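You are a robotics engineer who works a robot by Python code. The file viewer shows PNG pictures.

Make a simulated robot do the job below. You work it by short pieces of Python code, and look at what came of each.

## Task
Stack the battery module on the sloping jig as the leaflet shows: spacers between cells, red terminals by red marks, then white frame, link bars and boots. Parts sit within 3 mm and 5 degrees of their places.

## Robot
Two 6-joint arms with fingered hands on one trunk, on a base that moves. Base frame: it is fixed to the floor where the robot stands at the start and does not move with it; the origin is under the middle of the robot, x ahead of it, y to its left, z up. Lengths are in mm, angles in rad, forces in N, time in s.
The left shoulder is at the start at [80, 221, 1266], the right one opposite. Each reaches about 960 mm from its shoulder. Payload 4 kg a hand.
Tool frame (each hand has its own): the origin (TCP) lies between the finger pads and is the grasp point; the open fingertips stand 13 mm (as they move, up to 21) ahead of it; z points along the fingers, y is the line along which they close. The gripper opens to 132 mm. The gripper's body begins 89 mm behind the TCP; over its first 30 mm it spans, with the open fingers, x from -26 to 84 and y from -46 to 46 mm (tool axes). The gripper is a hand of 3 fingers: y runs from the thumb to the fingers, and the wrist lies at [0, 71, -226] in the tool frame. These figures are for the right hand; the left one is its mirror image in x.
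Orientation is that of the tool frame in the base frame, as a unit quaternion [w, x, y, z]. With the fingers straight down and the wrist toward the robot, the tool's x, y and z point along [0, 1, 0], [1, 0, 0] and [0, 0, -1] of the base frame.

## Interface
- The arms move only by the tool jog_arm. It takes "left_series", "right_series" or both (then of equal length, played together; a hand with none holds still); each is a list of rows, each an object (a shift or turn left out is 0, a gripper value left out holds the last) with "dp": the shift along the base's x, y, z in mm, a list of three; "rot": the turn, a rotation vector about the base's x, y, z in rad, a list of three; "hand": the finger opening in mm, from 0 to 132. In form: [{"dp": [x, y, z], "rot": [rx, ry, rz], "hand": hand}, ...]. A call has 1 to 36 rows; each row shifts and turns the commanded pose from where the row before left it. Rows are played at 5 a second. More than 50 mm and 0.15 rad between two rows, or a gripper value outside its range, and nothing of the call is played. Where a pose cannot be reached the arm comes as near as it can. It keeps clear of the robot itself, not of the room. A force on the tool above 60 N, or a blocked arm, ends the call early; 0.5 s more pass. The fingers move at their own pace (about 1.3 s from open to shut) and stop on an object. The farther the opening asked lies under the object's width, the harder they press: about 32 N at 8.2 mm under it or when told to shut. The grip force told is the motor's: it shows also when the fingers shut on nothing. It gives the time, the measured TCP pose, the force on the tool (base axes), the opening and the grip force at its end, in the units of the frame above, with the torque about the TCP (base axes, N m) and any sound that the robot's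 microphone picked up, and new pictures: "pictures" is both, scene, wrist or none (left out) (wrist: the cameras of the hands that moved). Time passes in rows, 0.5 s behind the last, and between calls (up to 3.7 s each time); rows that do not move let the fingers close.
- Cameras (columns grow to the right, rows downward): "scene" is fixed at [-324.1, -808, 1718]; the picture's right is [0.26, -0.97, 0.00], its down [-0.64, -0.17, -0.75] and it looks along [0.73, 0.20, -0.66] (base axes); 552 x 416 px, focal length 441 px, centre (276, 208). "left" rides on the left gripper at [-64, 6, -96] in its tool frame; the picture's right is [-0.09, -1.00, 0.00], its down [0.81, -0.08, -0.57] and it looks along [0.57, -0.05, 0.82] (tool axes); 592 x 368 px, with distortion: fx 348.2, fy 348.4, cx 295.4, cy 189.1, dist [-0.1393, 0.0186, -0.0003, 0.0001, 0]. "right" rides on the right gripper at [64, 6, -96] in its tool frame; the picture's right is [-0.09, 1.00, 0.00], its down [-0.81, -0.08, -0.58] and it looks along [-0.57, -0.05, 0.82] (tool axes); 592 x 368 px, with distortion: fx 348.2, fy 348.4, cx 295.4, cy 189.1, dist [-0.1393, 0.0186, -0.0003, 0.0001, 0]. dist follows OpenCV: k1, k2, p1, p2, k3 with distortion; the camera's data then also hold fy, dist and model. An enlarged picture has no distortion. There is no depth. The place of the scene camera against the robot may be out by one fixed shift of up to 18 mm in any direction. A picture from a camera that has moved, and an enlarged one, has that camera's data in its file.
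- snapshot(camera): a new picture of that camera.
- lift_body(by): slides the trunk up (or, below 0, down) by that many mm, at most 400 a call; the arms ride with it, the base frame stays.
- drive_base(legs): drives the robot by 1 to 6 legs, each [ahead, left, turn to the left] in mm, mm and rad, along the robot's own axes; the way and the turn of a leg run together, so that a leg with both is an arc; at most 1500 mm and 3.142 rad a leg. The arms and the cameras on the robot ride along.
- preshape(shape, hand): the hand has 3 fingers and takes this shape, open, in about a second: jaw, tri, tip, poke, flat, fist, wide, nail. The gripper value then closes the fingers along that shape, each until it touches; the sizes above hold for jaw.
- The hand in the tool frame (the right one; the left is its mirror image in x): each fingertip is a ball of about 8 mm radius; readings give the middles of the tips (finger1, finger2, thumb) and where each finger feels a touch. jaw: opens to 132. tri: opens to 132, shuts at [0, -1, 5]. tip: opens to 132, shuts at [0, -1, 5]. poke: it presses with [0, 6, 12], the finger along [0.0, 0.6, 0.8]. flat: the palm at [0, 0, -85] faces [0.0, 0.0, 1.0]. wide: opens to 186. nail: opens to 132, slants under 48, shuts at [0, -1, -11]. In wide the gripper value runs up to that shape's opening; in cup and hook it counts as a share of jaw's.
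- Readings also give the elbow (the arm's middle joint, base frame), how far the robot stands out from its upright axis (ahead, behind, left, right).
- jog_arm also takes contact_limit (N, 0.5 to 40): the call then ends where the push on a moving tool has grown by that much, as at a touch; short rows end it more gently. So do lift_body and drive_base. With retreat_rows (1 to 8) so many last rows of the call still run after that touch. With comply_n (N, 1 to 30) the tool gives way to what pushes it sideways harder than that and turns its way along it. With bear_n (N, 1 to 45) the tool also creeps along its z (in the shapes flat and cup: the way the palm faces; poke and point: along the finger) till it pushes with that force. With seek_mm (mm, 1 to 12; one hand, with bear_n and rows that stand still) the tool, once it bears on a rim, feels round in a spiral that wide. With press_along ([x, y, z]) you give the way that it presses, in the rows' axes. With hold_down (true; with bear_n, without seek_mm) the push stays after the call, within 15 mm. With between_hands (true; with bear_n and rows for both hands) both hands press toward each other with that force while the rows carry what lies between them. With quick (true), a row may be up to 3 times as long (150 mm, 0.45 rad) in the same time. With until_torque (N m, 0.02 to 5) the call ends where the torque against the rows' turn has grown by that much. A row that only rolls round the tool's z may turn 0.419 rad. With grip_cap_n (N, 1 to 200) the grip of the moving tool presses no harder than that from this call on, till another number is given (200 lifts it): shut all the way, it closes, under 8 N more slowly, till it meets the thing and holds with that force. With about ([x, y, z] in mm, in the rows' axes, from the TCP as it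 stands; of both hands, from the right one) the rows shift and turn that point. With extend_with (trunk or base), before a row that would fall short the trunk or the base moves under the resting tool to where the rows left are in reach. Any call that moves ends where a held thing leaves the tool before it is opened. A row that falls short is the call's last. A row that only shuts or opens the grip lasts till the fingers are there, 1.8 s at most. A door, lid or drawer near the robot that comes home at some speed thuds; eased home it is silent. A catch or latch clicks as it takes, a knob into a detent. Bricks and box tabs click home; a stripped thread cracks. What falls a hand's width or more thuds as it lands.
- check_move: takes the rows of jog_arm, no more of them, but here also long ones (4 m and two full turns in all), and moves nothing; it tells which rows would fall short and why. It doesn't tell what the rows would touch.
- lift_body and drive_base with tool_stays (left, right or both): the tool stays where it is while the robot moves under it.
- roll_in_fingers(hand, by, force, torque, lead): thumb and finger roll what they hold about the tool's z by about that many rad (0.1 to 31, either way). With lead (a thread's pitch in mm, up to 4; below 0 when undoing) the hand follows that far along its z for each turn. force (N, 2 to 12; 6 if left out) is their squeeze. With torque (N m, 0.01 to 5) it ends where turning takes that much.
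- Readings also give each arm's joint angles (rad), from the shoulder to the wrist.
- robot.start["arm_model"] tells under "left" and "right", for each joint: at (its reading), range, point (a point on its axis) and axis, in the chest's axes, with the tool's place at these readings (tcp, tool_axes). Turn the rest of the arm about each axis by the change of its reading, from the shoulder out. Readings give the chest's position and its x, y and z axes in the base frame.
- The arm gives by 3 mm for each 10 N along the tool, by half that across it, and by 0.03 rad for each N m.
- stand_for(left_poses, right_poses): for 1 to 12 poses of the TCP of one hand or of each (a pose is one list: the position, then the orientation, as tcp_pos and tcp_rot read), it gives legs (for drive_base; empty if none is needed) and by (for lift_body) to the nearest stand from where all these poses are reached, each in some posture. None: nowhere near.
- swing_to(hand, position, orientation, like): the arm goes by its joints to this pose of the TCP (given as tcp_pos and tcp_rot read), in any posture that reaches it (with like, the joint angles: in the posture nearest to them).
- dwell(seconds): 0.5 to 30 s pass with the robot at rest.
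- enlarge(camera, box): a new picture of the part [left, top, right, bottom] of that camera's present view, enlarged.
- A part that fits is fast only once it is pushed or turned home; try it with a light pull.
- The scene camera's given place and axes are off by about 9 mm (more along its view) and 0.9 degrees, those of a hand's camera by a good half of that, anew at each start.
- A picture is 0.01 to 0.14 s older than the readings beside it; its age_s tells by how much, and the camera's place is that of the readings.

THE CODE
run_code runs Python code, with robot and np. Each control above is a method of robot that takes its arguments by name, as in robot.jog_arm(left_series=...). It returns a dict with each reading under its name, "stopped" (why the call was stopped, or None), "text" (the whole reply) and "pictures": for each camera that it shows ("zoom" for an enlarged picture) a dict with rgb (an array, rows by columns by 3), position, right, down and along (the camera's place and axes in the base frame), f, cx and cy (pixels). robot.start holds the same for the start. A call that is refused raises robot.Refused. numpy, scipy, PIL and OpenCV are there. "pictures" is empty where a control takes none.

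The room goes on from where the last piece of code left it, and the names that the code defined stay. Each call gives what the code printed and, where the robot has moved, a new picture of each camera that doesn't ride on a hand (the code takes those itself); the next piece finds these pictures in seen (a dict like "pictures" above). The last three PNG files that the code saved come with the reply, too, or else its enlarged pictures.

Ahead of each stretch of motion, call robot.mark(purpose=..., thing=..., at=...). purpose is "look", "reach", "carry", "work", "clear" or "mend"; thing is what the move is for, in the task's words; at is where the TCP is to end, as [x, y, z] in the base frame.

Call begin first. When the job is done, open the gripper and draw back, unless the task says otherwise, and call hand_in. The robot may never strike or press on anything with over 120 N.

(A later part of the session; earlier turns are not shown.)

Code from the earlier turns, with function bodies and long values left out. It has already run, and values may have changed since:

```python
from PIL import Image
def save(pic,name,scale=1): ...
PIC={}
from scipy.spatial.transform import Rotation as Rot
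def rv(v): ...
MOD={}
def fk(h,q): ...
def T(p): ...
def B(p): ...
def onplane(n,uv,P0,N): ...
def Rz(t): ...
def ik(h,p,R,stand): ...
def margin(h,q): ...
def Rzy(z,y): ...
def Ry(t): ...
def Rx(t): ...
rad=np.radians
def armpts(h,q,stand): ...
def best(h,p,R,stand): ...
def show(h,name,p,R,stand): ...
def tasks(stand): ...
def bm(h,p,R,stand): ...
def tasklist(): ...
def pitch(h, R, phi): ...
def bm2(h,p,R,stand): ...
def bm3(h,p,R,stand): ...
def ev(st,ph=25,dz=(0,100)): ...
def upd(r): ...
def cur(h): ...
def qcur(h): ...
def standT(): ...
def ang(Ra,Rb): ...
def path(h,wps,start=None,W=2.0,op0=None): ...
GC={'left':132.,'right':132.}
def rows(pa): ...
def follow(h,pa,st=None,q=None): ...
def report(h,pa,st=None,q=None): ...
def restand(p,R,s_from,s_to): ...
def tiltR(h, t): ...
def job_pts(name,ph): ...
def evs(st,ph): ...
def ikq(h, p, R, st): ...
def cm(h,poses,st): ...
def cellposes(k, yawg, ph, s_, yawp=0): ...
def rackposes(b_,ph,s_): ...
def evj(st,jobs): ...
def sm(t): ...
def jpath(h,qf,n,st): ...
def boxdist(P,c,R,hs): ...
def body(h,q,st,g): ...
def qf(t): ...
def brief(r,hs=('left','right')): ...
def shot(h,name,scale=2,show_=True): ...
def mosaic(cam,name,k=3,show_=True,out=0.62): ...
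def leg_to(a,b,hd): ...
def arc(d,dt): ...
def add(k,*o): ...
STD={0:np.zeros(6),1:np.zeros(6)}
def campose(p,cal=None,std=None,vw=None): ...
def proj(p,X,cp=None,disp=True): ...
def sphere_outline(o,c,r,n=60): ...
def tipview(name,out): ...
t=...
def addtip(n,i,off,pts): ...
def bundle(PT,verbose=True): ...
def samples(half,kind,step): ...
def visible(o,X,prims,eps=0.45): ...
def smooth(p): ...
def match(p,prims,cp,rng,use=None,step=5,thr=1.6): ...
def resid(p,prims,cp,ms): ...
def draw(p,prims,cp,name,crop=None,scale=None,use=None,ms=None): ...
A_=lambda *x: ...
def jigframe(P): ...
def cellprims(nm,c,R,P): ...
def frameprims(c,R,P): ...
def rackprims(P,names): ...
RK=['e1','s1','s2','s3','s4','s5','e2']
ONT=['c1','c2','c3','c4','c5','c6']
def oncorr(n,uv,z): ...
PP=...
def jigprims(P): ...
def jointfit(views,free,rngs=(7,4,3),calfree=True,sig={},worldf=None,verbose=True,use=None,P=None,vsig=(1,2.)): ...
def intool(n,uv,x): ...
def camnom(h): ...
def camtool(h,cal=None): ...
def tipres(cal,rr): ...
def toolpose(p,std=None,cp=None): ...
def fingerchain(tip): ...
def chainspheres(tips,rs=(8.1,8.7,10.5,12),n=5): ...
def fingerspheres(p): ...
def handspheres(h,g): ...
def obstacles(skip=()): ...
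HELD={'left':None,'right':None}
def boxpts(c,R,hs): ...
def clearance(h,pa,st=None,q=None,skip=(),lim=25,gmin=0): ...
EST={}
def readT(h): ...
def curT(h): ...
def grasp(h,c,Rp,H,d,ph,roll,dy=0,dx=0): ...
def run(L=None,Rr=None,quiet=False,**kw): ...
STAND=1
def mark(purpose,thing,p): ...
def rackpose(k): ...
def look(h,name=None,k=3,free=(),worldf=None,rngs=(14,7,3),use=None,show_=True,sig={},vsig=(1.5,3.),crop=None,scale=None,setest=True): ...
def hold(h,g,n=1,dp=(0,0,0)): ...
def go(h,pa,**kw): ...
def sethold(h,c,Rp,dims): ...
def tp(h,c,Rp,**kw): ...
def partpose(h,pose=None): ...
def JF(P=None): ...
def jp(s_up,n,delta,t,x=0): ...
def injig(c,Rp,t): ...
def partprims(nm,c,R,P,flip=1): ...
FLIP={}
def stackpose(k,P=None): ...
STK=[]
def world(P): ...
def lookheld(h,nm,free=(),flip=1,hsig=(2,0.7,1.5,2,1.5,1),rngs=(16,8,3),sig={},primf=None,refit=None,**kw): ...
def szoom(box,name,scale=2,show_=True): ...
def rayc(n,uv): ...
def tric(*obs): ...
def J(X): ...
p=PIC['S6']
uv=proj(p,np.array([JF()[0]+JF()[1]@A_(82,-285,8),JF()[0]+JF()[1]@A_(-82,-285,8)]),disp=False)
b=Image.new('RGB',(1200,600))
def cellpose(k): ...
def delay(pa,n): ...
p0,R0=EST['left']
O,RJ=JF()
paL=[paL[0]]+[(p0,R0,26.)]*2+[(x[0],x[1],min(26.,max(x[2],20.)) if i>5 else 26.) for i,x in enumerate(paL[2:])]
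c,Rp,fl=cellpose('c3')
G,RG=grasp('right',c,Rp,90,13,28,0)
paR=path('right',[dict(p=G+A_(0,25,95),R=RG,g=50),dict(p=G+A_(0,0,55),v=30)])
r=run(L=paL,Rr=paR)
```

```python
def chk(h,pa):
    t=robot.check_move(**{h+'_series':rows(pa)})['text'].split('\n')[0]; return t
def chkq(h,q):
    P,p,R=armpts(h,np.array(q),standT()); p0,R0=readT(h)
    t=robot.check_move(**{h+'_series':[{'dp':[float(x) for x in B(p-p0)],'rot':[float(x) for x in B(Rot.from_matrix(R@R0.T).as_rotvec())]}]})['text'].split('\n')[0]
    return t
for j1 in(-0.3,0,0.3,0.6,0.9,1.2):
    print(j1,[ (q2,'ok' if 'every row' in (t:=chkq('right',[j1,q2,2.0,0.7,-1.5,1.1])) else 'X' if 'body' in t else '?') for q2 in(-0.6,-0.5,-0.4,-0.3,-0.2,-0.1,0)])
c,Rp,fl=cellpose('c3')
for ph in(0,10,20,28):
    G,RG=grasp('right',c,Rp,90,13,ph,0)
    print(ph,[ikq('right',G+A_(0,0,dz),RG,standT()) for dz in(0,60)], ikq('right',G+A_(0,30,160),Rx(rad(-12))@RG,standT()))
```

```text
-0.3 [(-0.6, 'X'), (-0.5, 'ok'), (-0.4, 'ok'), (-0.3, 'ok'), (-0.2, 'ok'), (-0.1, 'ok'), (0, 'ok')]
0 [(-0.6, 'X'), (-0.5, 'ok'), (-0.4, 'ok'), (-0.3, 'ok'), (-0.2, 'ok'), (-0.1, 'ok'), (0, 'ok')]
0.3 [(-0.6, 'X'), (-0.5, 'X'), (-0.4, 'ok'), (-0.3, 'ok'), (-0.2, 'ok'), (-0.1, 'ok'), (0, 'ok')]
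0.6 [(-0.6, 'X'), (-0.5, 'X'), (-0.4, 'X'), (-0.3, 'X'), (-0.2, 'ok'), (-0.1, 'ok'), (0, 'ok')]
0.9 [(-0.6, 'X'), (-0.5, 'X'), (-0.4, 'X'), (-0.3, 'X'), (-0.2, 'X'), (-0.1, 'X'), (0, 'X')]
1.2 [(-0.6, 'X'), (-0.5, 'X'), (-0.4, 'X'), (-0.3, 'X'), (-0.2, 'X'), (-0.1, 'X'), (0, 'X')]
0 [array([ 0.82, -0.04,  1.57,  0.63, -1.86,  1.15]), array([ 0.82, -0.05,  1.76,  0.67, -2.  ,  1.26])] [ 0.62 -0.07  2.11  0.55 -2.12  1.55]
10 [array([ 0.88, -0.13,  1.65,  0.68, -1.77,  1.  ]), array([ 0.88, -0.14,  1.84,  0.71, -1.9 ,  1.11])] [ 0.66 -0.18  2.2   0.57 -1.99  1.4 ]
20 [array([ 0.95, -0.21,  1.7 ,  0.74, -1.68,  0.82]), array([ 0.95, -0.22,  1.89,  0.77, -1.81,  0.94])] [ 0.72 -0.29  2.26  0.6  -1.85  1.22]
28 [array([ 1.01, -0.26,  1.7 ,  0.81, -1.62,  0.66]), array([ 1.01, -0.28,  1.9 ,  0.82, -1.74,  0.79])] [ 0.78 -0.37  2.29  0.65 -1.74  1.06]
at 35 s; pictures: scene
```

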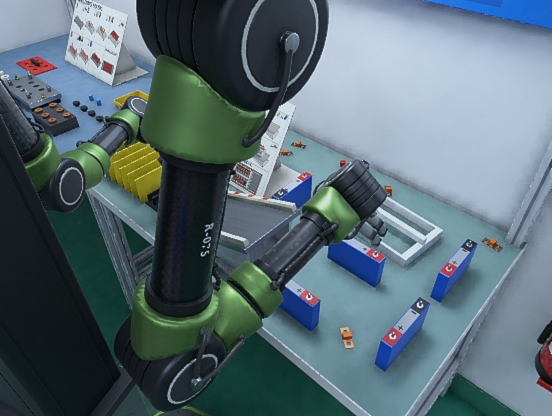

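```python
def chkq2(h,q,via):
    st=standT(); p0,R0=readT(h); rs=[]
    for qq in via+[q]:
        P,p,R=armpts(h,np.array(qq),st); rs.append({'dp':[float(x) for x in B(p-p0)],'rot':[float(x) for x in B(Rot.from_matrix(R@R0.T).as_rotvec())]}); p0,R0=p,R
    return robot.check_move(**{h+'_series':rs})['text'].split('\n')[0]
print(chkq2('right',[0.9,0,2.0,0.7,-1.5,1.1],[[0.3,0.3,2.0,0.7,-1.5,1.1],[0.9,0.3,2.0,0.7,-1.5,1.1]]))
LIM={}
for q4 in(1.5,2.2):
  for j1 in(-0.6,0,0.3,0.45,0.6,0.75,0.9,1.05,1.2):
    lo,hi=-0.8,0.4
    for it in range(6):
        m=(lo+hi)/2; t=chkq2('right',[j1,m,q4,0.7,-1.5,1.1],[[0.3,0.3,1.8,0.7,-1.5,1.1],[(0.3+j1)/2,0.4,1.8,0.7,-1.5,1.1],[j1,0.4,1.8,0.7,-1.5,1.1],[j1,(0.4+m)/2,q4,0.7,-1.5,1.1]])
        if 'every row' in t: hi=m
        else: lo=m
    LIM[q4,j1]=hi
  print(q4,{k[1]:round(v,2) for k,v in LIM.items() if k[0]==q4})
```

```text
every row is in reach
1.5 {-0.6: -0.76, 0: -0.69, 0.3: -0.54, 0.45: -0.42, 0.6: -0.44, 0.75: -0.42, 0.9: -0.42, 1.05: -0.54, 1.2: -0.71}
2.2 {-0.6: -0.78, 0: -0.78, 0.3: -0.54, 0.45: -0.42, 0.6: -0.44, 0.75: -0.44, 0.9: -0.42, 1.05: -0.52, 1.2: -0.78}
at 35 s; pictures: scene
```

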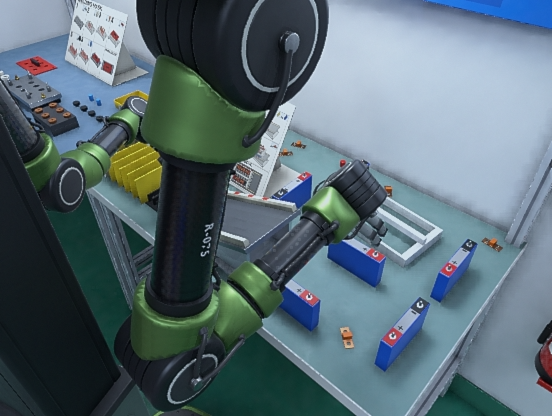

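```python
def margin(h,q):
    r=MOD[h]['rng']; m=np.min(np.minimum(q-r[:,0],r[:,1]-q))
    return min(m,q[1]-np.interp(q[0],[0,0.3,0.42,0.95,1.2],[-0.69,-0.53,-0.41,-0.41,-0.7]))
_run=run
def run(L=None,Rr=None,force=False,**kw):
    a={}
    rl=rows(L) if L is not None else None; rr=rows(Rr) if Rr is not None else None
    n=max(len(x) for x in(rl,rr) if x is not None); pad=lambda x:x+[{'dp':[0,0,0]}]*(n-len(x))
    if rl is not None: a['left_series']=pad(rl)
    if rr is not None: a['right_series']=pad(rr)
    t=robot.check_move(**a)['text']
    if 'fall short' in t and not force: raise RuntimeError(t)
    r=_run(L,Rr,**kw)
    for line in r['text'].split('\n'):
        if 'out of reach' in line: print('  >>',line)
    # blend the plan with the reading
    for h,x in(('left',L),('right',Rr)):
        if x is not None: EST[h]=(0.4*EST[h][0]+0.6*(readT(h)[0]+STD[STAND][:3]),EST[h][1])
    return r
GC['left']=26.; GC['right']=89.
p0,R0=EST['left']
paL=path('left',[dict(p=p0+RJ@A_(0,0,30),v=20),dict(p=A_(632,15,1020),R=pitch('left',tiltR('left',0),rad(22)),v=35,g=20)],W=1.5)
c,Rp,fl=cellpose('c3'); G,RG=grasp('right',c,Rp,90,13,24,0)
paR=path('right',[dict(p=A_(715,-585,1040),R=RG,g=50),dict(p=G+A_(8,12,72)),dict(p=G+A_(0,0,50),v=30)])
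report('left',paL); clearance('left',paL); report('right',paR); clearance('right',paR)
mark('reach','first cell',G)
r=run(L=paL,Rr=paR)
nl=look('left',free=['e1_'+x for x in('x','s','n','rx','ry','rz')],sig={'e1_rx':1,'e1_ry':1,'e1_rz':1,'e1_n':1})
nr=look('right')
```

```text
left rows 5 unreach 0 min margin 0.17 at 5 [ 0.32  0.08  1.67  0.8  -1.84  1.  ] min q4 1.44 max dq 0.08 elbow z 1206 end [ 0.32  0.08  1.67  0.8  -1.84  1.  ]
  hand clear {'stop': (15.5, 0.0, 0), 'e1': (3.9, 0.0, 15)}
right rows 8 unreach 0 min margin 0.03 at 1 [ 0.38 -0.42  2.27  0.7  -1.42  1.32] min q4 1.87 max dq 0.12 elbow z 1204 end [ 0.98 -0.25  1.87  0.79 -1.75  0.85]
  hand clear {}
t 37.3 stopped None
  left at [ 633.4   17.3 1018.9] err [ 1.4  2.3 -1.1] [-0.48 -0.18  0.41] F [-0.2  0.4 -0.2] M [-0.    0.01 -0.01] open 22.2 grip 0.2 q [ 0.32  0.07  1.67  0.81 -1.84  1.  ]
  right at [ 660.7 -685.4  970.5] err [ 0.2 -1.  -4. ] [-0.29 -0.24 -0.14] F [-0.5  0.4  0.1] M [ 0.01 -0.03  0.01] open 50.4 grip 0.0 q [ 0.99 -0.26  1.86  0.79 -1.75  0.82]
l8 274 med 0.47 [ 1.38 -0.17  0.2  -1.84 -0.72 -0.61]
{'e1_x': -0.67, 'e1_s': 8.51, 'e1_n': -1.01, 'e1_rx': -0.6, 'e1_ry': -0.45, 'e1_rz': -0.1}
l8 tool seen [ 632.2   16.5 1018.6] vs est [-0.7  0.2 -0.7] [-0.43  0.08  0.39]
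r9 186 med 0.79 [ 0.24  0.17 -0.51  1.53 -1.68 -0.61]
{}
r9 tool seen [ 660.3 -683.8  972.5] vs est [-0.2  1.2  0.4] [-0.06 -0.27  0.04]
at 37 s; pictures: scene, l8.png, r9.png
```

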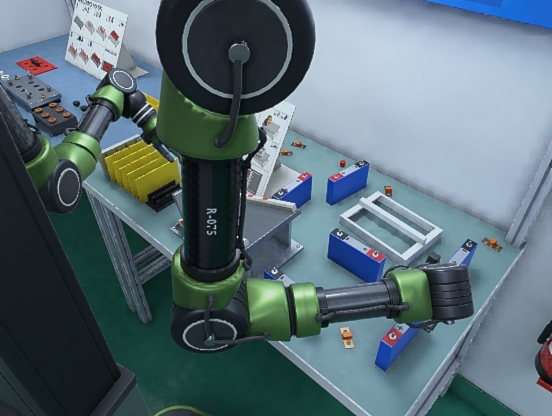

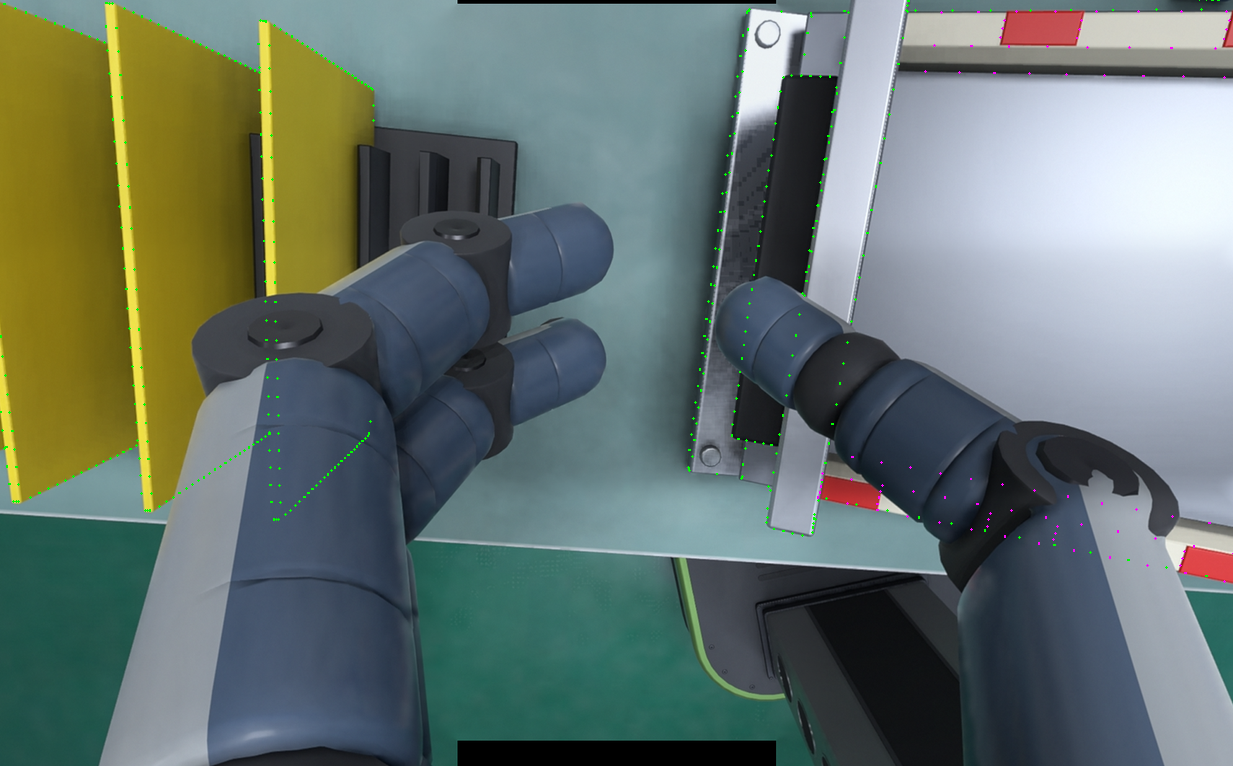

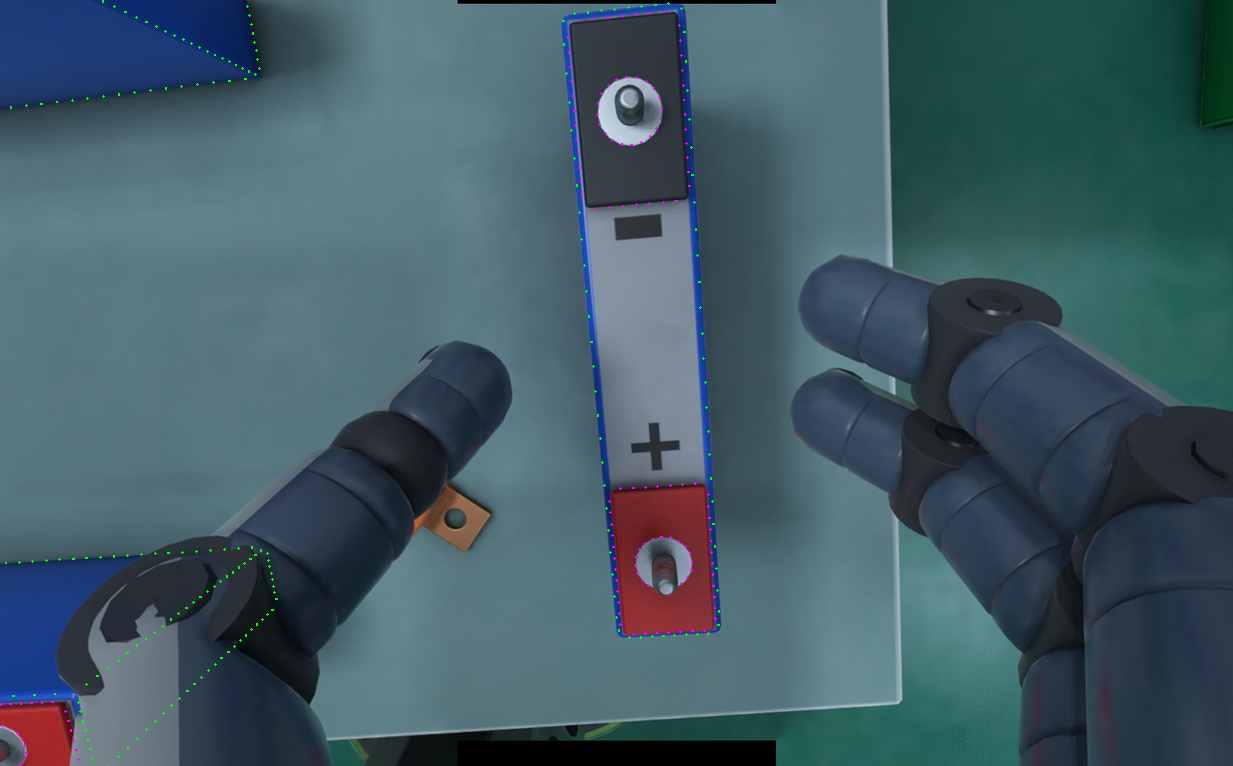

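```python
jointfit(['r9','r7','R2'],['c_l','c_t','t_x','t_l','t_w','w_x','w_r','c3_a','c3_b','c3_yaw'],rngs=(5,3),calfree=False,vsig=(1.,2.))
EST['right']=toolpose(PIC['r9'])
c,Rp,fl=cellpose('c3'); G,RG=grasp('right',c,Rp,90,13,24,0)
pa=path('right',[dict(p=G+A_(0,0,12),R=RG,v=25,g=44),dict(p=G,v=12)],W=1.5)
r=go('right',pa)
r=go('right',hold('right',0,2)); print(r['right_fingertips'])
n=look('right')
```

```text
r9 191 med 0.61 [ 0.23  0.14 -0.58  1.48 -1.32 -0.86]
r7 552 med 0.42 [ 0.99  0.5  -0.32  2.1  -1.18  1.02]
R2 872 med 0.36 [ 0.17 -0.08  0.72  0.51  0.79  0.53]
{'c_l': 146.41, 'c_t': 25.85, 't_x': 51.91, 't_l': 38.07, 't_w': 23.26, 'w_x': 51.9, 'w_r': 6.85, 'c3_a': 662.42, 'c3_b': -684.04, 'c3_yaw': 179.07}
t 38.4 stopped None
  right at [ 662.4 -683.6  923.4] err [ 1.9  0.9 -1.1] [0.07 0.19 0.03] F [ 0.1  0.  -0.1] M [-0.02 -0.02  0.01] open 45.0 grip 0.1 q [ 0.99 -0.23  1.7   0.78 -1.66  0.74]
t 40.8 stopped None
  right at [ 662.7 -683.   923. ] err [ 1.   0.9 -0.8] [-0.04  0.28 -0.1 ] F [-0.9 -1.3 -0.2] M [-0.08  0.02 -0.02] open 24.6 grip 31.6 q [ 0.99 -0.23  1.7   0.78 -1.65  0.74]
  > left_mean force: [0.02, 0.01, -0.17]
  > right_mean force: [0.15, 0.06, 0.08]
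  > right_touch: [[12.0, 13.8, 4.7], [-12.5, 14.0, 5.0], [0.4, -12.9, 3.2]]
[[12.6, 18.5, 4.3], [-11.8, 18.5, 5.0], [0.0, -18.4, 3.0]]
r10 69 med 0.37 [-0.57  0.41 -0.31  2.2  -0.48  0.26]
{}
r10 tool seen [ 661.  -684.8  925.2] vs est [-1.3 -1.4  1.8] [-0.05  0.24  0.04]
at 41 s; pictures: scene, r10.png
```

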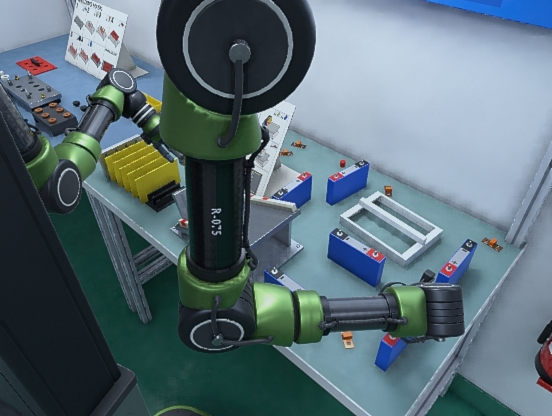

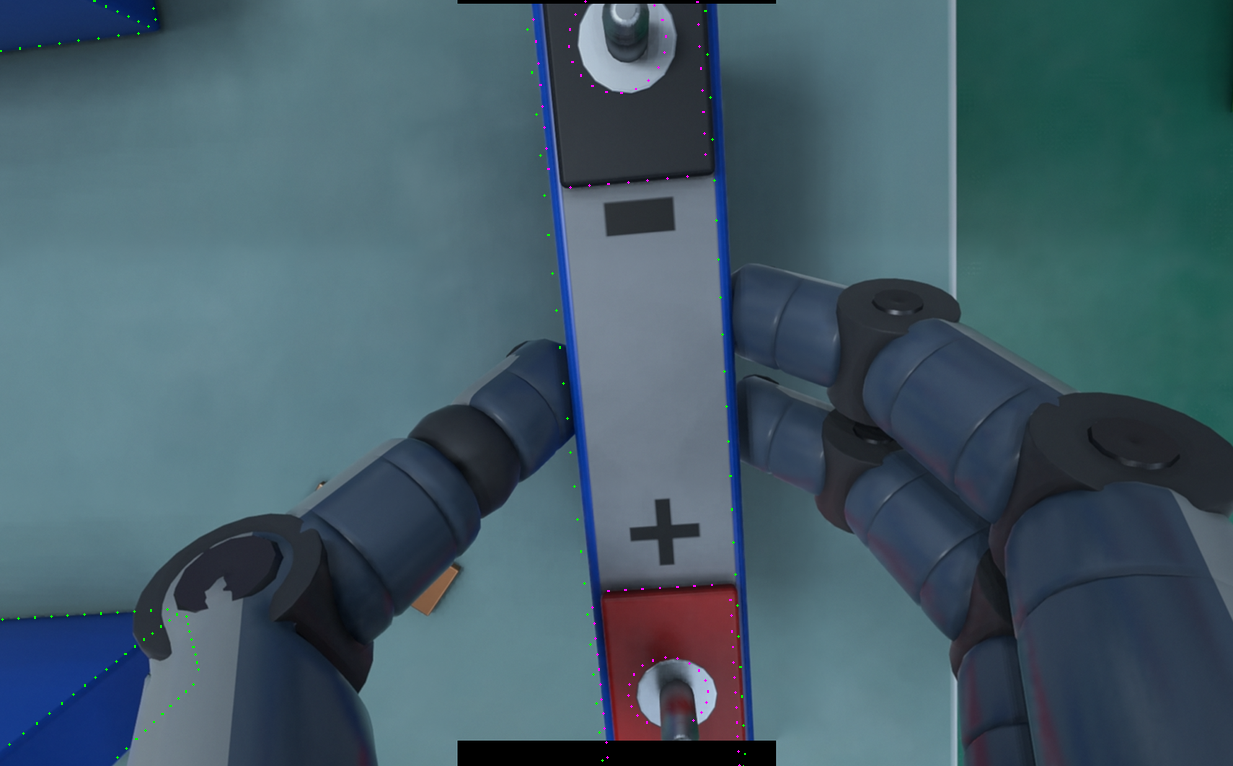

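```python
CT=26.8; CD=(147,CT,90)
c,Rp,fl=cellpose('c3'); c=c+A_(0,-1.4,0); sethold('right',c,Rp,CD); ONT.remove('c3'); FLIP['c3']=fl
n=lookheld('right','c3',flip=fl,refit='r10',rngs=(10,5,3),hsig=(1,1,1,0.5,0.4,1),crop=(700,0,1500,1236),scale=0.5)
c,Rp=partpose('right')
SF=14.5
ch,Rh=jp(SF+CT+9,24,18,CT)
paR=path('right',[tp('right',c+A_(3,0,45),Rp,v=25),tp('right',A_(700,-590,965),Rx(rad(-8))),tp('right',A_(712,-420,1015),Rx(rad(-8))),tp('right',A_(680,-300,1015),Rx(rad(-6))),tp('right',ch+RJ@A_(0,-40,22),Rh,v=40),tp('right',ch,Rh,v=22)])
cs,Rs=rackpose('s1'); GL,RGL=grasp('left',cs,Rs,90,7.5,8,3,dy=-2)
paL=path('left',[dict(p=GL+A_(0,-8,55),R=pitch('left',RGL,rad(4)),v=25,g=15),dict(p=GL+A_(0,0,26),R=RGL,v=15)])
report('right',paR); clearance('right',paR,gmin=25); report('left',paL); clearance('left',paL)
pa2=path('left',[dict(p=GL,R=RGL,v=10)],start=paL[-1][:2],op0=15.); clearance('left',pa2,q=follow('left',paL)[-1])
```

```text
r10 26 med 0.13 [-0.   -0.12 -0.45  0.27 -0.28  0.16]
{}
held 110 med 1.37 [-0.08 -0.05  0.22 -0.3   0.07 -0.03]
r10 tool seen [ 661.3 -685.4  925.2] vs est [ 0.3 -0.6  0.1] [0.   0.11 0.01]
x 19.37 s_up 584.96 n -259.96 rot [20.66  0.39 -1.08]
right rows 22 unreach 0 min margin 0.10 at 6 [ 0.52 -0.31  2.12  0.65 -1.57  1.26] min q4 1.37 max dq 0.15 elbow z 1200 end [-0.83  0.26  1.37 -0.03 -0.88  2.55]
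  hand clear {}
  part clear {'deck': (24.0, 22.0), 'stop': (24.8, 22.0), 'railn': (8.1, 22.0), 'railbn': (24.0, 22.0), 'railf': (8.1, 22.0), 'railbf': (24.0, 22.0), 'c2_sr': (23.0, 7.0), 'e1': (9.6, 22.0), 'table': (-0.0, 0.0)}
left rows 9 unreach 0 min margin 0.09 at 5 [ 0.42  0.25  1.42  0.66 -1.92  0.91] min q4 1.21 max dq 0.07 elbow z 1206 end [ 0.43  0.34  1.21  0.58 -1.88  0.87]
  hand clear {'s1': (13.5, 9.0, 0), 's2': (21.4, 9.0, 1)}
  hand clear {'s1': (4.4, 3.5, 15), 's2': (2.9, 5.0, 5)}
at 41 s; pictures: r10.png
```

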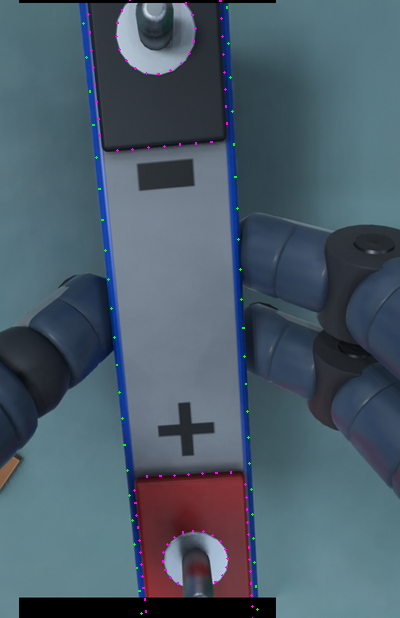

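```python
mark('carry','first cell',tp('right',*jp(SF+CT,0,18,CT))['p'])
r=run(L=paL,Rr=paR)
n=lookheld('right','c3',flip=fl,free=['e1_s','e1_x','e1_rx'],hsig=(1,1,1,0.7,0.5,1))
```

```text
t 46.4 stopped None
  left at [621.9 121.6 963.7] err [2.4 0.1 1.3] [-0.1  -0.35 -0.44] F [-0.  -0.1 -1. ] M [-0.02 -0.    0.01] open 15.5 grip 0.0 q [ 0.42  0.32  1.24  0.58 -1.89  0.88]
  right at [640.  -79.5 996. ] err [ 0.6  1.3 -2.3] [-0.22 -0.3  -0.21] F [ 0.5  0.4 -7.7] M [0.04 0.03 0.  ] open 24.2 grip 31.6 q [-0.83  0.25  1.38 -0.04 -0.88  2.56]
  > right_touch: [[11.6, 13.9, 4.9], [-11.8, 14.0, 4.9], [-0.5, -13.6, 3.2]]
r11 105 med 0.49 [ 1.78  1.18  1.06 -0.36  0.06 -1.58]
{'e1_s': 7.18, 'e1_x': -0.43, 'e1_rx': -0.28}
held 112 med 0.64 [ 0.36 -0.25 -1.03 -0.13  0.02  0.68]
r11 tool seen [638.8 -79.4 997.6] vs est [-1.   0.7  0.7] [-0.29 -0.23 -0.04]
x 0.12 s_up 49.19 n 22.71 rot [17.59 -0.29  0.58]
at 46 s; pictures: scene, r11.png
```

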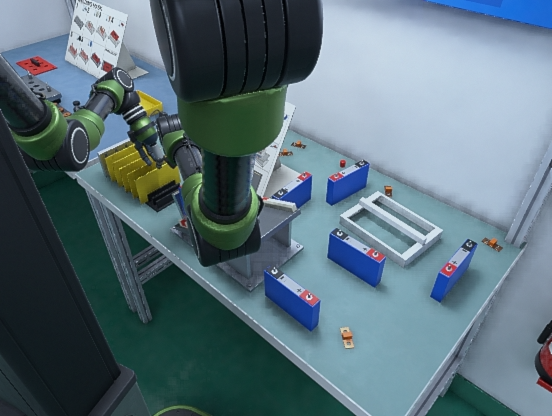

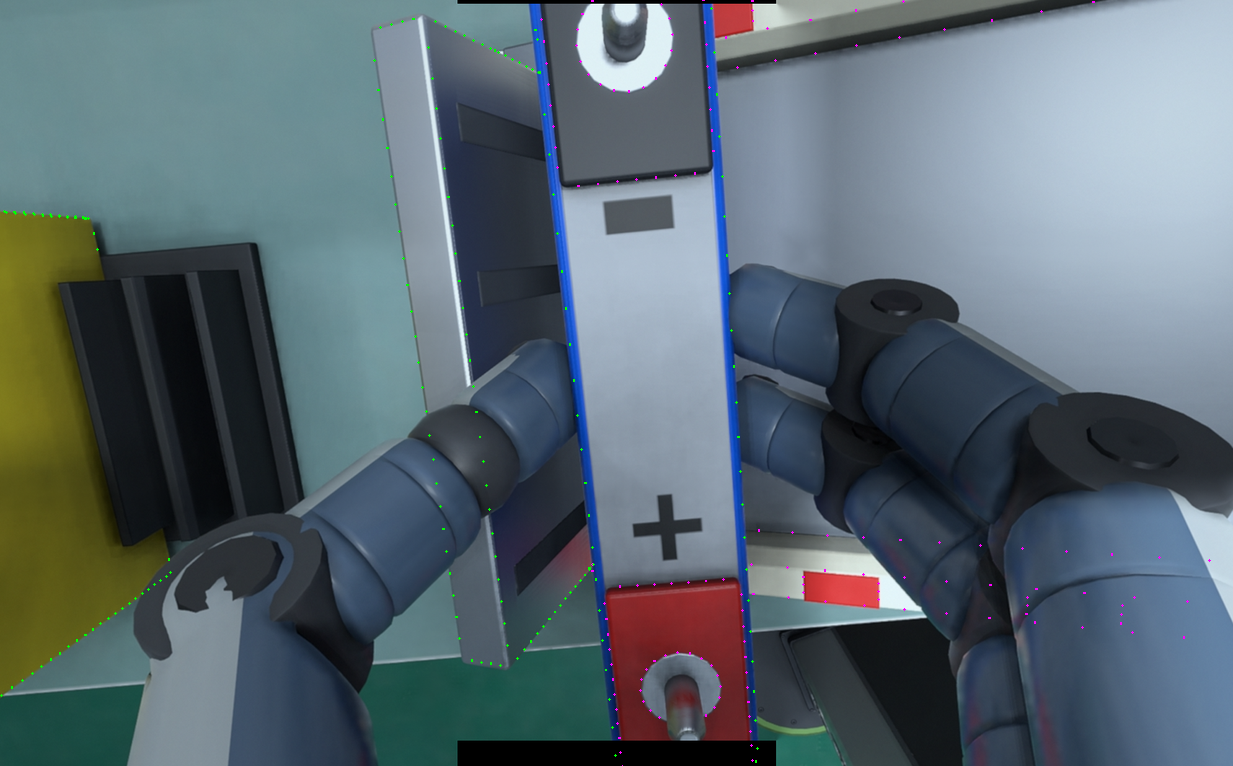

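```python
SF=14.1
pa=path('right',[tp('right',*jp(SF+CT+2.5,15,17.5,CT),v=6),tp('right',*jp(SF+CT+0.3,5,17.5,CT),v=5),tp('right',*jp(SF+CT,-3.5,17.5,CT),v=3.5)],W=0.8)
clearance('right',pa,gmin=24)
r=go('right',pa,contact_limit=9); print(injig(*partpose('right'),CT))
```

```text
hand clear {'e1': (4.7, 7.0, 33)}
  part clear {'deck': (-3.5, 7.0), 'stop': (15.3, 7.0), 'railn': (4.8, 2.0), 'railbn': (0.9, 5.5), 'railf': (4.8, 1.5), 'railbf': (0.9, 5.5), 'e1': (1.2, 7.0)}
t 48.1 stopped None
  right at [640.7 -80.5 971.9] err [1.6 0.4 1.8] [-0.11 -0.22 -0.08] F [ 0.1 -0.4 -2.8] M [-0.08 -0.02  0.06] open 24.0 grip 32.3 q [-0.83  0.26  1.3  -0.05 -0.81  2.57]
  > right_touch: [[11.3, 13.1, 5.2], [-11.5, 14.2, 5.6], [-0.1, -14.0, 2.9]]
x 0.96 s_up 41.08 n -2.44 rot [17.5 -0.   0. ]
at 48 s; pictures: scene
```

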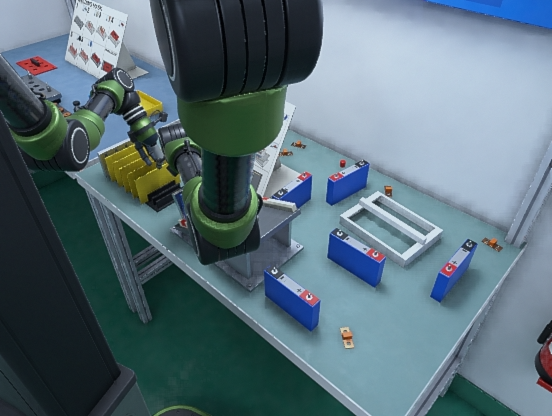

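```python
n=lookheld('right','c3',flip=fl,hsig=(1,1,1,0.7,0.5,1),rngs=(10,5,3))
def addstack(k,s,x=0.):
    STK.append(k); PP.update({k+'_x':x,k+'_s':s,k+'_n':0.,k+'_rx':0.,k+'_ry':0.,k+'_rz':0.})
def sfree(k): return [k+'_'+x for x in('x','s','n','rx','ry','rz')]
def ssig(*ks):
    d={}
    for k in ks: d.update({k+'_x':1.5,k+'_s':2.5,k+'_n':0.7,k+'_rx':1.5,k+'_ry':0.4,k+'_rz':1})
    return d
p0,R0=EST['right']; HELD['right']=None
def JV(x,s,n): return JF()[1]@A_(x,-s,n)
pa=path('right',[dict(p=p0+JV(0,-2,7),v=5),dict(p=p0+JV(0,-9,17),v=5),dict(p=p0+JV(0,-14,28),v=8),dict(p=p0+JV(10,5,85),v=28,g=46)],W=1,op0=31.)
pa=[(p0,R0,0.),(p0+JV(0,0,1),R0,31.),(p0+JV(0,0,1),R0,31.)]+pa[1:]
clearance('right',pa,gmin=24)
```

```text
r12 87 med 0.54 [ 0.33  1.42  0.12  0.54 -0.5  -1.06]
{}
held 110 med 0.87 [ 0.01  0.37  0.14 -0.36  0.11 -0.17]
r12 tool seen [639.4 -80.4 973.4] vs est [-0.6  0.3  2.1] [-0.07 -0.19  0.17]
x 0.47 s_up 41.90 n -0.16 rot [17.06 -0.09 -0.03]
  hand clear {'e1': (5.0, 3.0, 31)}
at 48 s; pictures: r12.png
```

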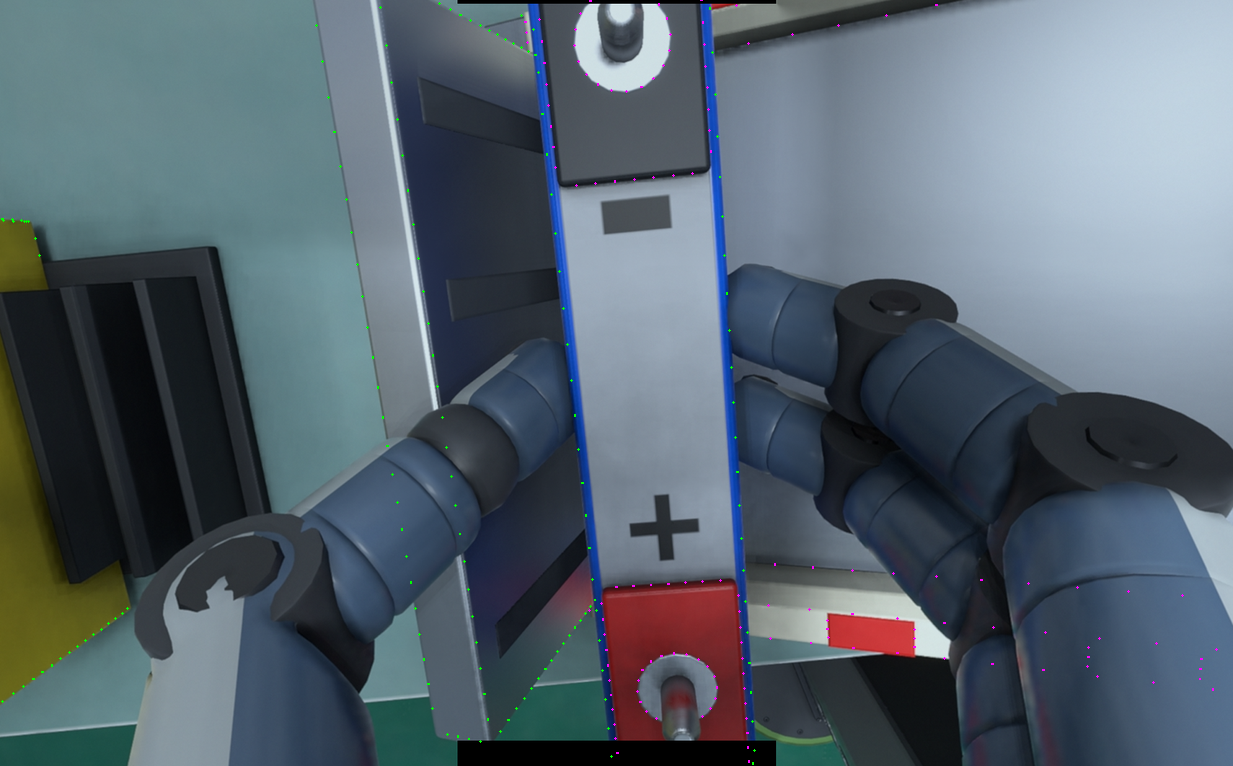

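```python
mark('clear','first cell',pa[-1][0])
r=go('right',pa); addstack('c3',SF+CT/2)
n=look('right',free=sfree('c3')+['e1_s'],sig=ssig('c3'))
```

```text
t 52.1 stopped None
  right at [ 651.7  -53.5 1050.3] err [ 2.4  1.2 -4.2] [ 0.18  0.02 -0.2 ] F [ 0.4  0.  -0.2] M [ 0.   -0.01  0.  ] open 45.5 grip 0.1 q [-0.84  0.34  1.42 -0.04 -1.    2.56]
r13 428 med 0.41 [ 0.47  0.53  1.35  1.02  1.11 -2.4 ]
{'c3_x': 0.05, 'c3_s': 27.99, 'c3_n': -0.01, 'c3_rx': -0.23, 'c3_ry': 0.15, 'c3_rz': 0.1, 'e1_s': 6.94}
r13 tool seen [ 649.2  -54.6 1050.4] vs est [-1.6 -0.7 -1.6] [ 0.14  0.13 -0.  ]
at 52 s; pictures: scene, r13.png
```

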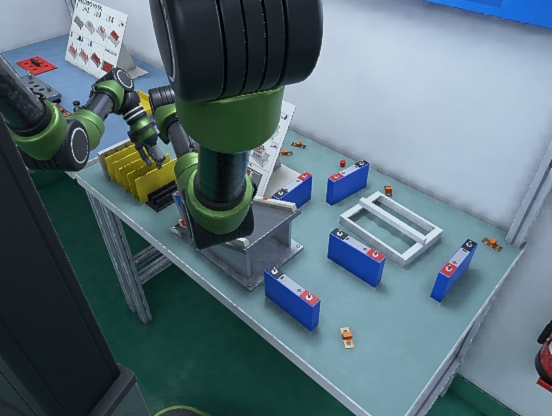

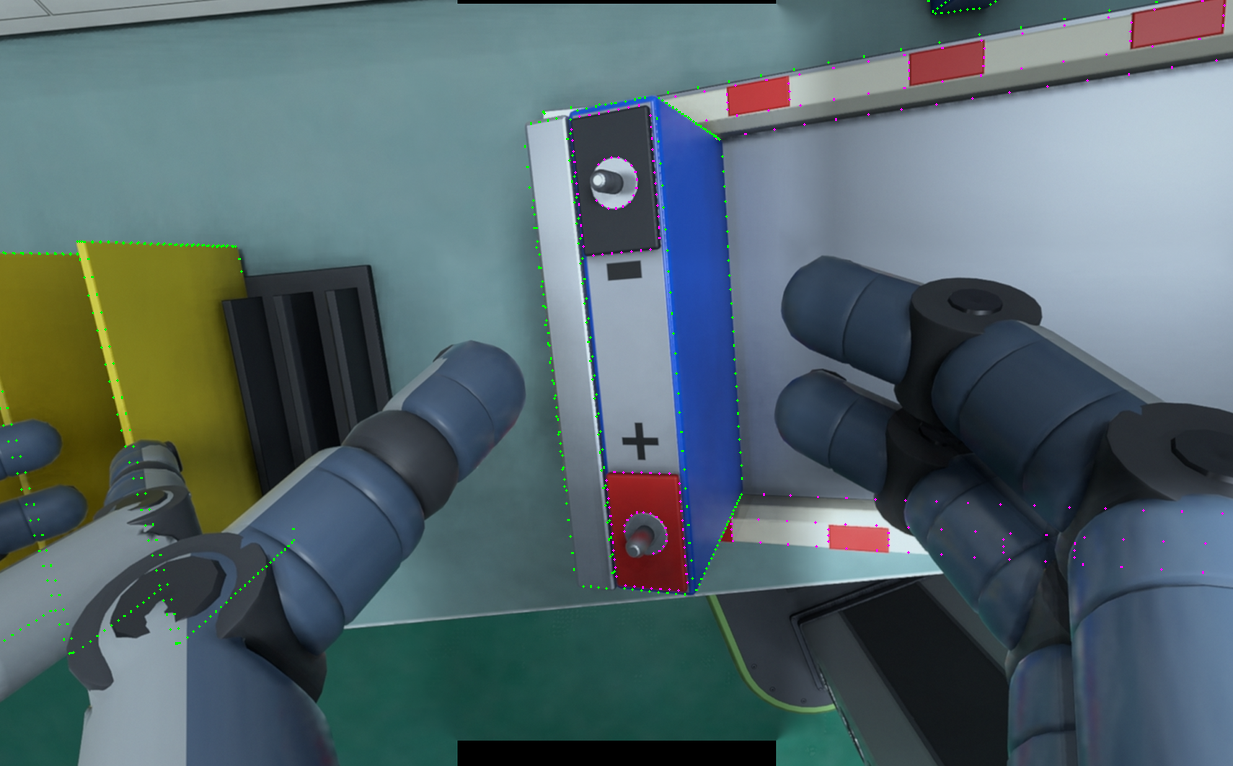

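```python
n=look('left',free=['s1_b','s1_a'],sig={'s1_b':0.5,'s1_a':0.5},show_=False)
cs,Rs=rackpose('s1'); GL,RGL=grasp('left',cs,Rs,90,8,8,3,dy=-1.5)
c,Rp,fl=cellpose('c5'); G,RG=grasp('right',c,Rp,90,13,24,0)
paR=path('right',[dict(p=A_(800,-200,1045),R=RG),dict(p=G+A_(-5,0,75)),dict(p=G+A_(0,0,50),v=25)])
paL=path('left',[dict(p=GL+A_(0,0,10),R=RGL,v=8),dict(p=GL,v=5)],W=1)
report('right',paR); clearance('right',paR); clearance('left',paL)
mark('reach','first spacer',GL)
r=run(L=paL,Rr=paR)
n=look('left',rngs=(10,5,3))
```

```text
l14 211 med 0.47 [ 0.97  0.33  0.33 -0.11  1.28  1.28]
{'s1_b': 123.33, 's1_a': 620.08}
l14 tool seen [619.5 120.8 962.7] vs est [-1.5 -0.8 -0.5] [-0.1  -0.37 -0.49]
right rows 10 unreach 0 min margin 0.45 at 0 [-0.83  0.34  1.41 -0.04 -1.    2.56] min q4 1.21 max dq 0.12 elbow z 1222 end [-0.31  0.32  1.21  0.5  -0.88  1.8 ]
  hand clear {}
  hand clear {'s1': (4.9, 4.0, 15), 's2': (2.3, 6.0, 5)}
t 55.1 stopped None
  left at [621.  121.6 936.3] err [ 1.6 -0.3  0.4] [0.12 0.05 0.06] F [0.1 0.4 0. ] M [-0.03  0.01 -0.03] open 15.5 grip 0.1 q [ 0.42  0.34  1.14  0.56 -1.81  0.84]
  right at [ 839.7 -216.5  973.9] err [ 0.5 -0.8 -0.6] [ 0.04 -0.16 -0.34] F [0.2 1.  0.3] M [-0.    0.04  0.  ] open 45.7 grip 0.0 q [-0.31  0.3   1.24  0.49 -0.87  1.81]
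l15 155 med 0.51 [ 1.05  0.58 -0.16  0.29  0.85  0.85]
{}
l15 tool seen [618.9 121.2 936.3] vs est [-1.5 -0.6  0.1] [0.12 0.13 0.07]
at 55 s; pictures: scene, l15.png
```

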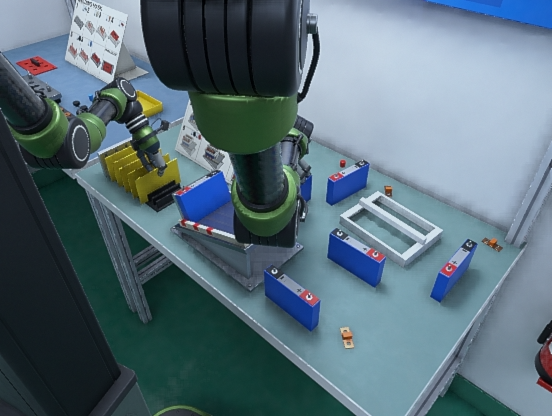

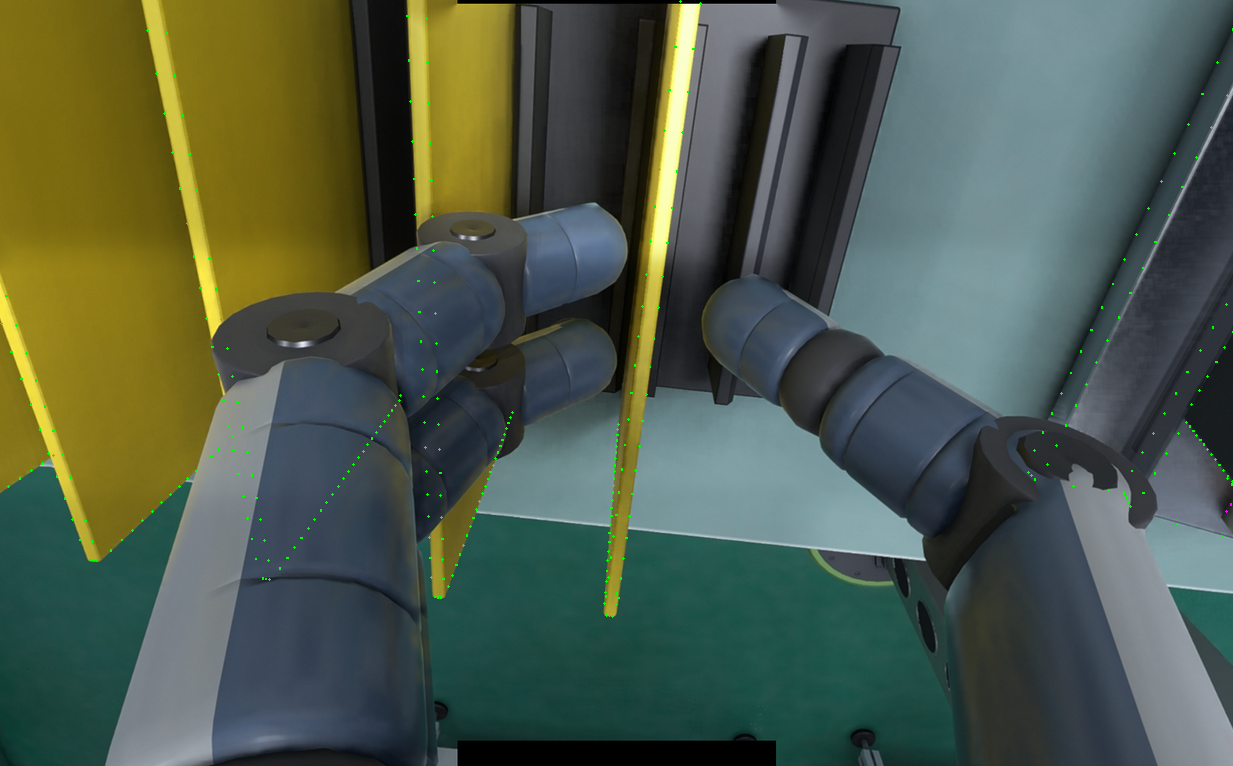

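```python
ST=3.0; SD=(147,ST,90)
r=go('left',hold('left',0,2,(0,1.5,0))); print(r['left_fingertips'])
n=look('left',rngs=(10,5,3),show_=False,free=['s1_b','s1_tilt'],sig={'s1_b':1.5,'s1_tilt':1})
cs,Rs=rackpose('s1'); sethold('left',cs,Rs,SD); RK.remove('s1')
SF=PP['c3_s']+CT/2
ch,Rh=jp(SF+ST+9,23,19,ST)
pa=path('left',[tp('left',cs+A_(0,0,55),Rs,v=20),tp('left',A_(634,60,985),Rx(rad(4))@Ry(rad(-14)),v=38),tp('left',A_(640,-85,995),Rx(rad(2))@Ry(rad(-8)),v=40),tp('left',ch+A_(0,-8,35),Rh,v=28),tp('left',ch,Rh,v=20)])
report('left',pa); clearance('left',pa,gmin=2)
pa2=path('left',[tp('left',*jp(SF+ST+0.3,0,19,ST),v=10)],start=pa[-1][:2]); clearance('left',pa2,q=follow('left',pa)[-1],gmin=2)
```

```text
t 56.5 stopped None
  left at [620.6 124.9 937.8] err [1.7 2.2 1.6] [-0.   -0.08 -0.01] F [-0.3  1.1 -0.4] M [ 0.01  0.03 -0.02] open 0.2 grip 31.7 q [ 0.42  0.34  1.13  0.56 -1.81  0.84]
  > left_touch: [[-12.4, 1.6, 4.0], [12.4, 2.1, 3.2], [0.2, -0.6, 3.3]]
[[-12.0, 6.9, 4.3], [11.8, 6.8, 5.0], [-0.4, -5.8, 3.4]]
l16 139 med 0.62 [ 0.12  1.38  0.57 -1.97  0.99 -3.3 ]
{'s1_b': 123.07, 's1_tilt': -0.02}
l16 tool seen [618.9 122.9 936.5] vs est [-1.  -1.1 -0.7] [0.09 0.12 0.27]
left rows 15 unreach 0 min margin 0.04 at 5 [ 0.4   0.21  1.56  0.65 -1.97  0.98] min q4 1.12 max dq 0.18 elbow z 1202 end [-0.01  0.08  1.67  0.7  -1.79  1.38]
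  hand clear {'s2': (2.8, 0.0, 5), 'c3': (23.5, 15.0, 1)}
  part clear {'deck': (23.0, 15.0), 'railn': (7.3, 15.0), 'railbn': (23.0, 15.0), 'railf': (7.3, 15.0), 'railbf': (23.0, 15.0), 'rackbase': (-11.2, 1.0), 'e1': (15.7, 9.5), 'c3': (4.7, 10.0), 'c3_tr': (4.5, 10.0), 'c3_sr': (-2.5, 9.5), 'c3_tk': (18.0, 10.5), 'c3_sk': (11.4, 9.5), 'table': (6.0, 0.0)}
  hand clear {'c3': (3.0, 5.0, 4), 'c3_tr': (13.0, 5.0, 5), 'c3_tk': (18.9, 5.0, 19)}
  part clear {'deck': (-0.0, 5.0), 'railn': (4.8, 2.0), 'railbn': (0.9, 5.0), 'railf': (4.8, 2.0), 'railbf': (0.9, 5.0), 'c3': (0.8, 5.0)}
at 56 s; pictures: scene, 435_zoom.png, 436_zoom.png, 437_zoom.png
```

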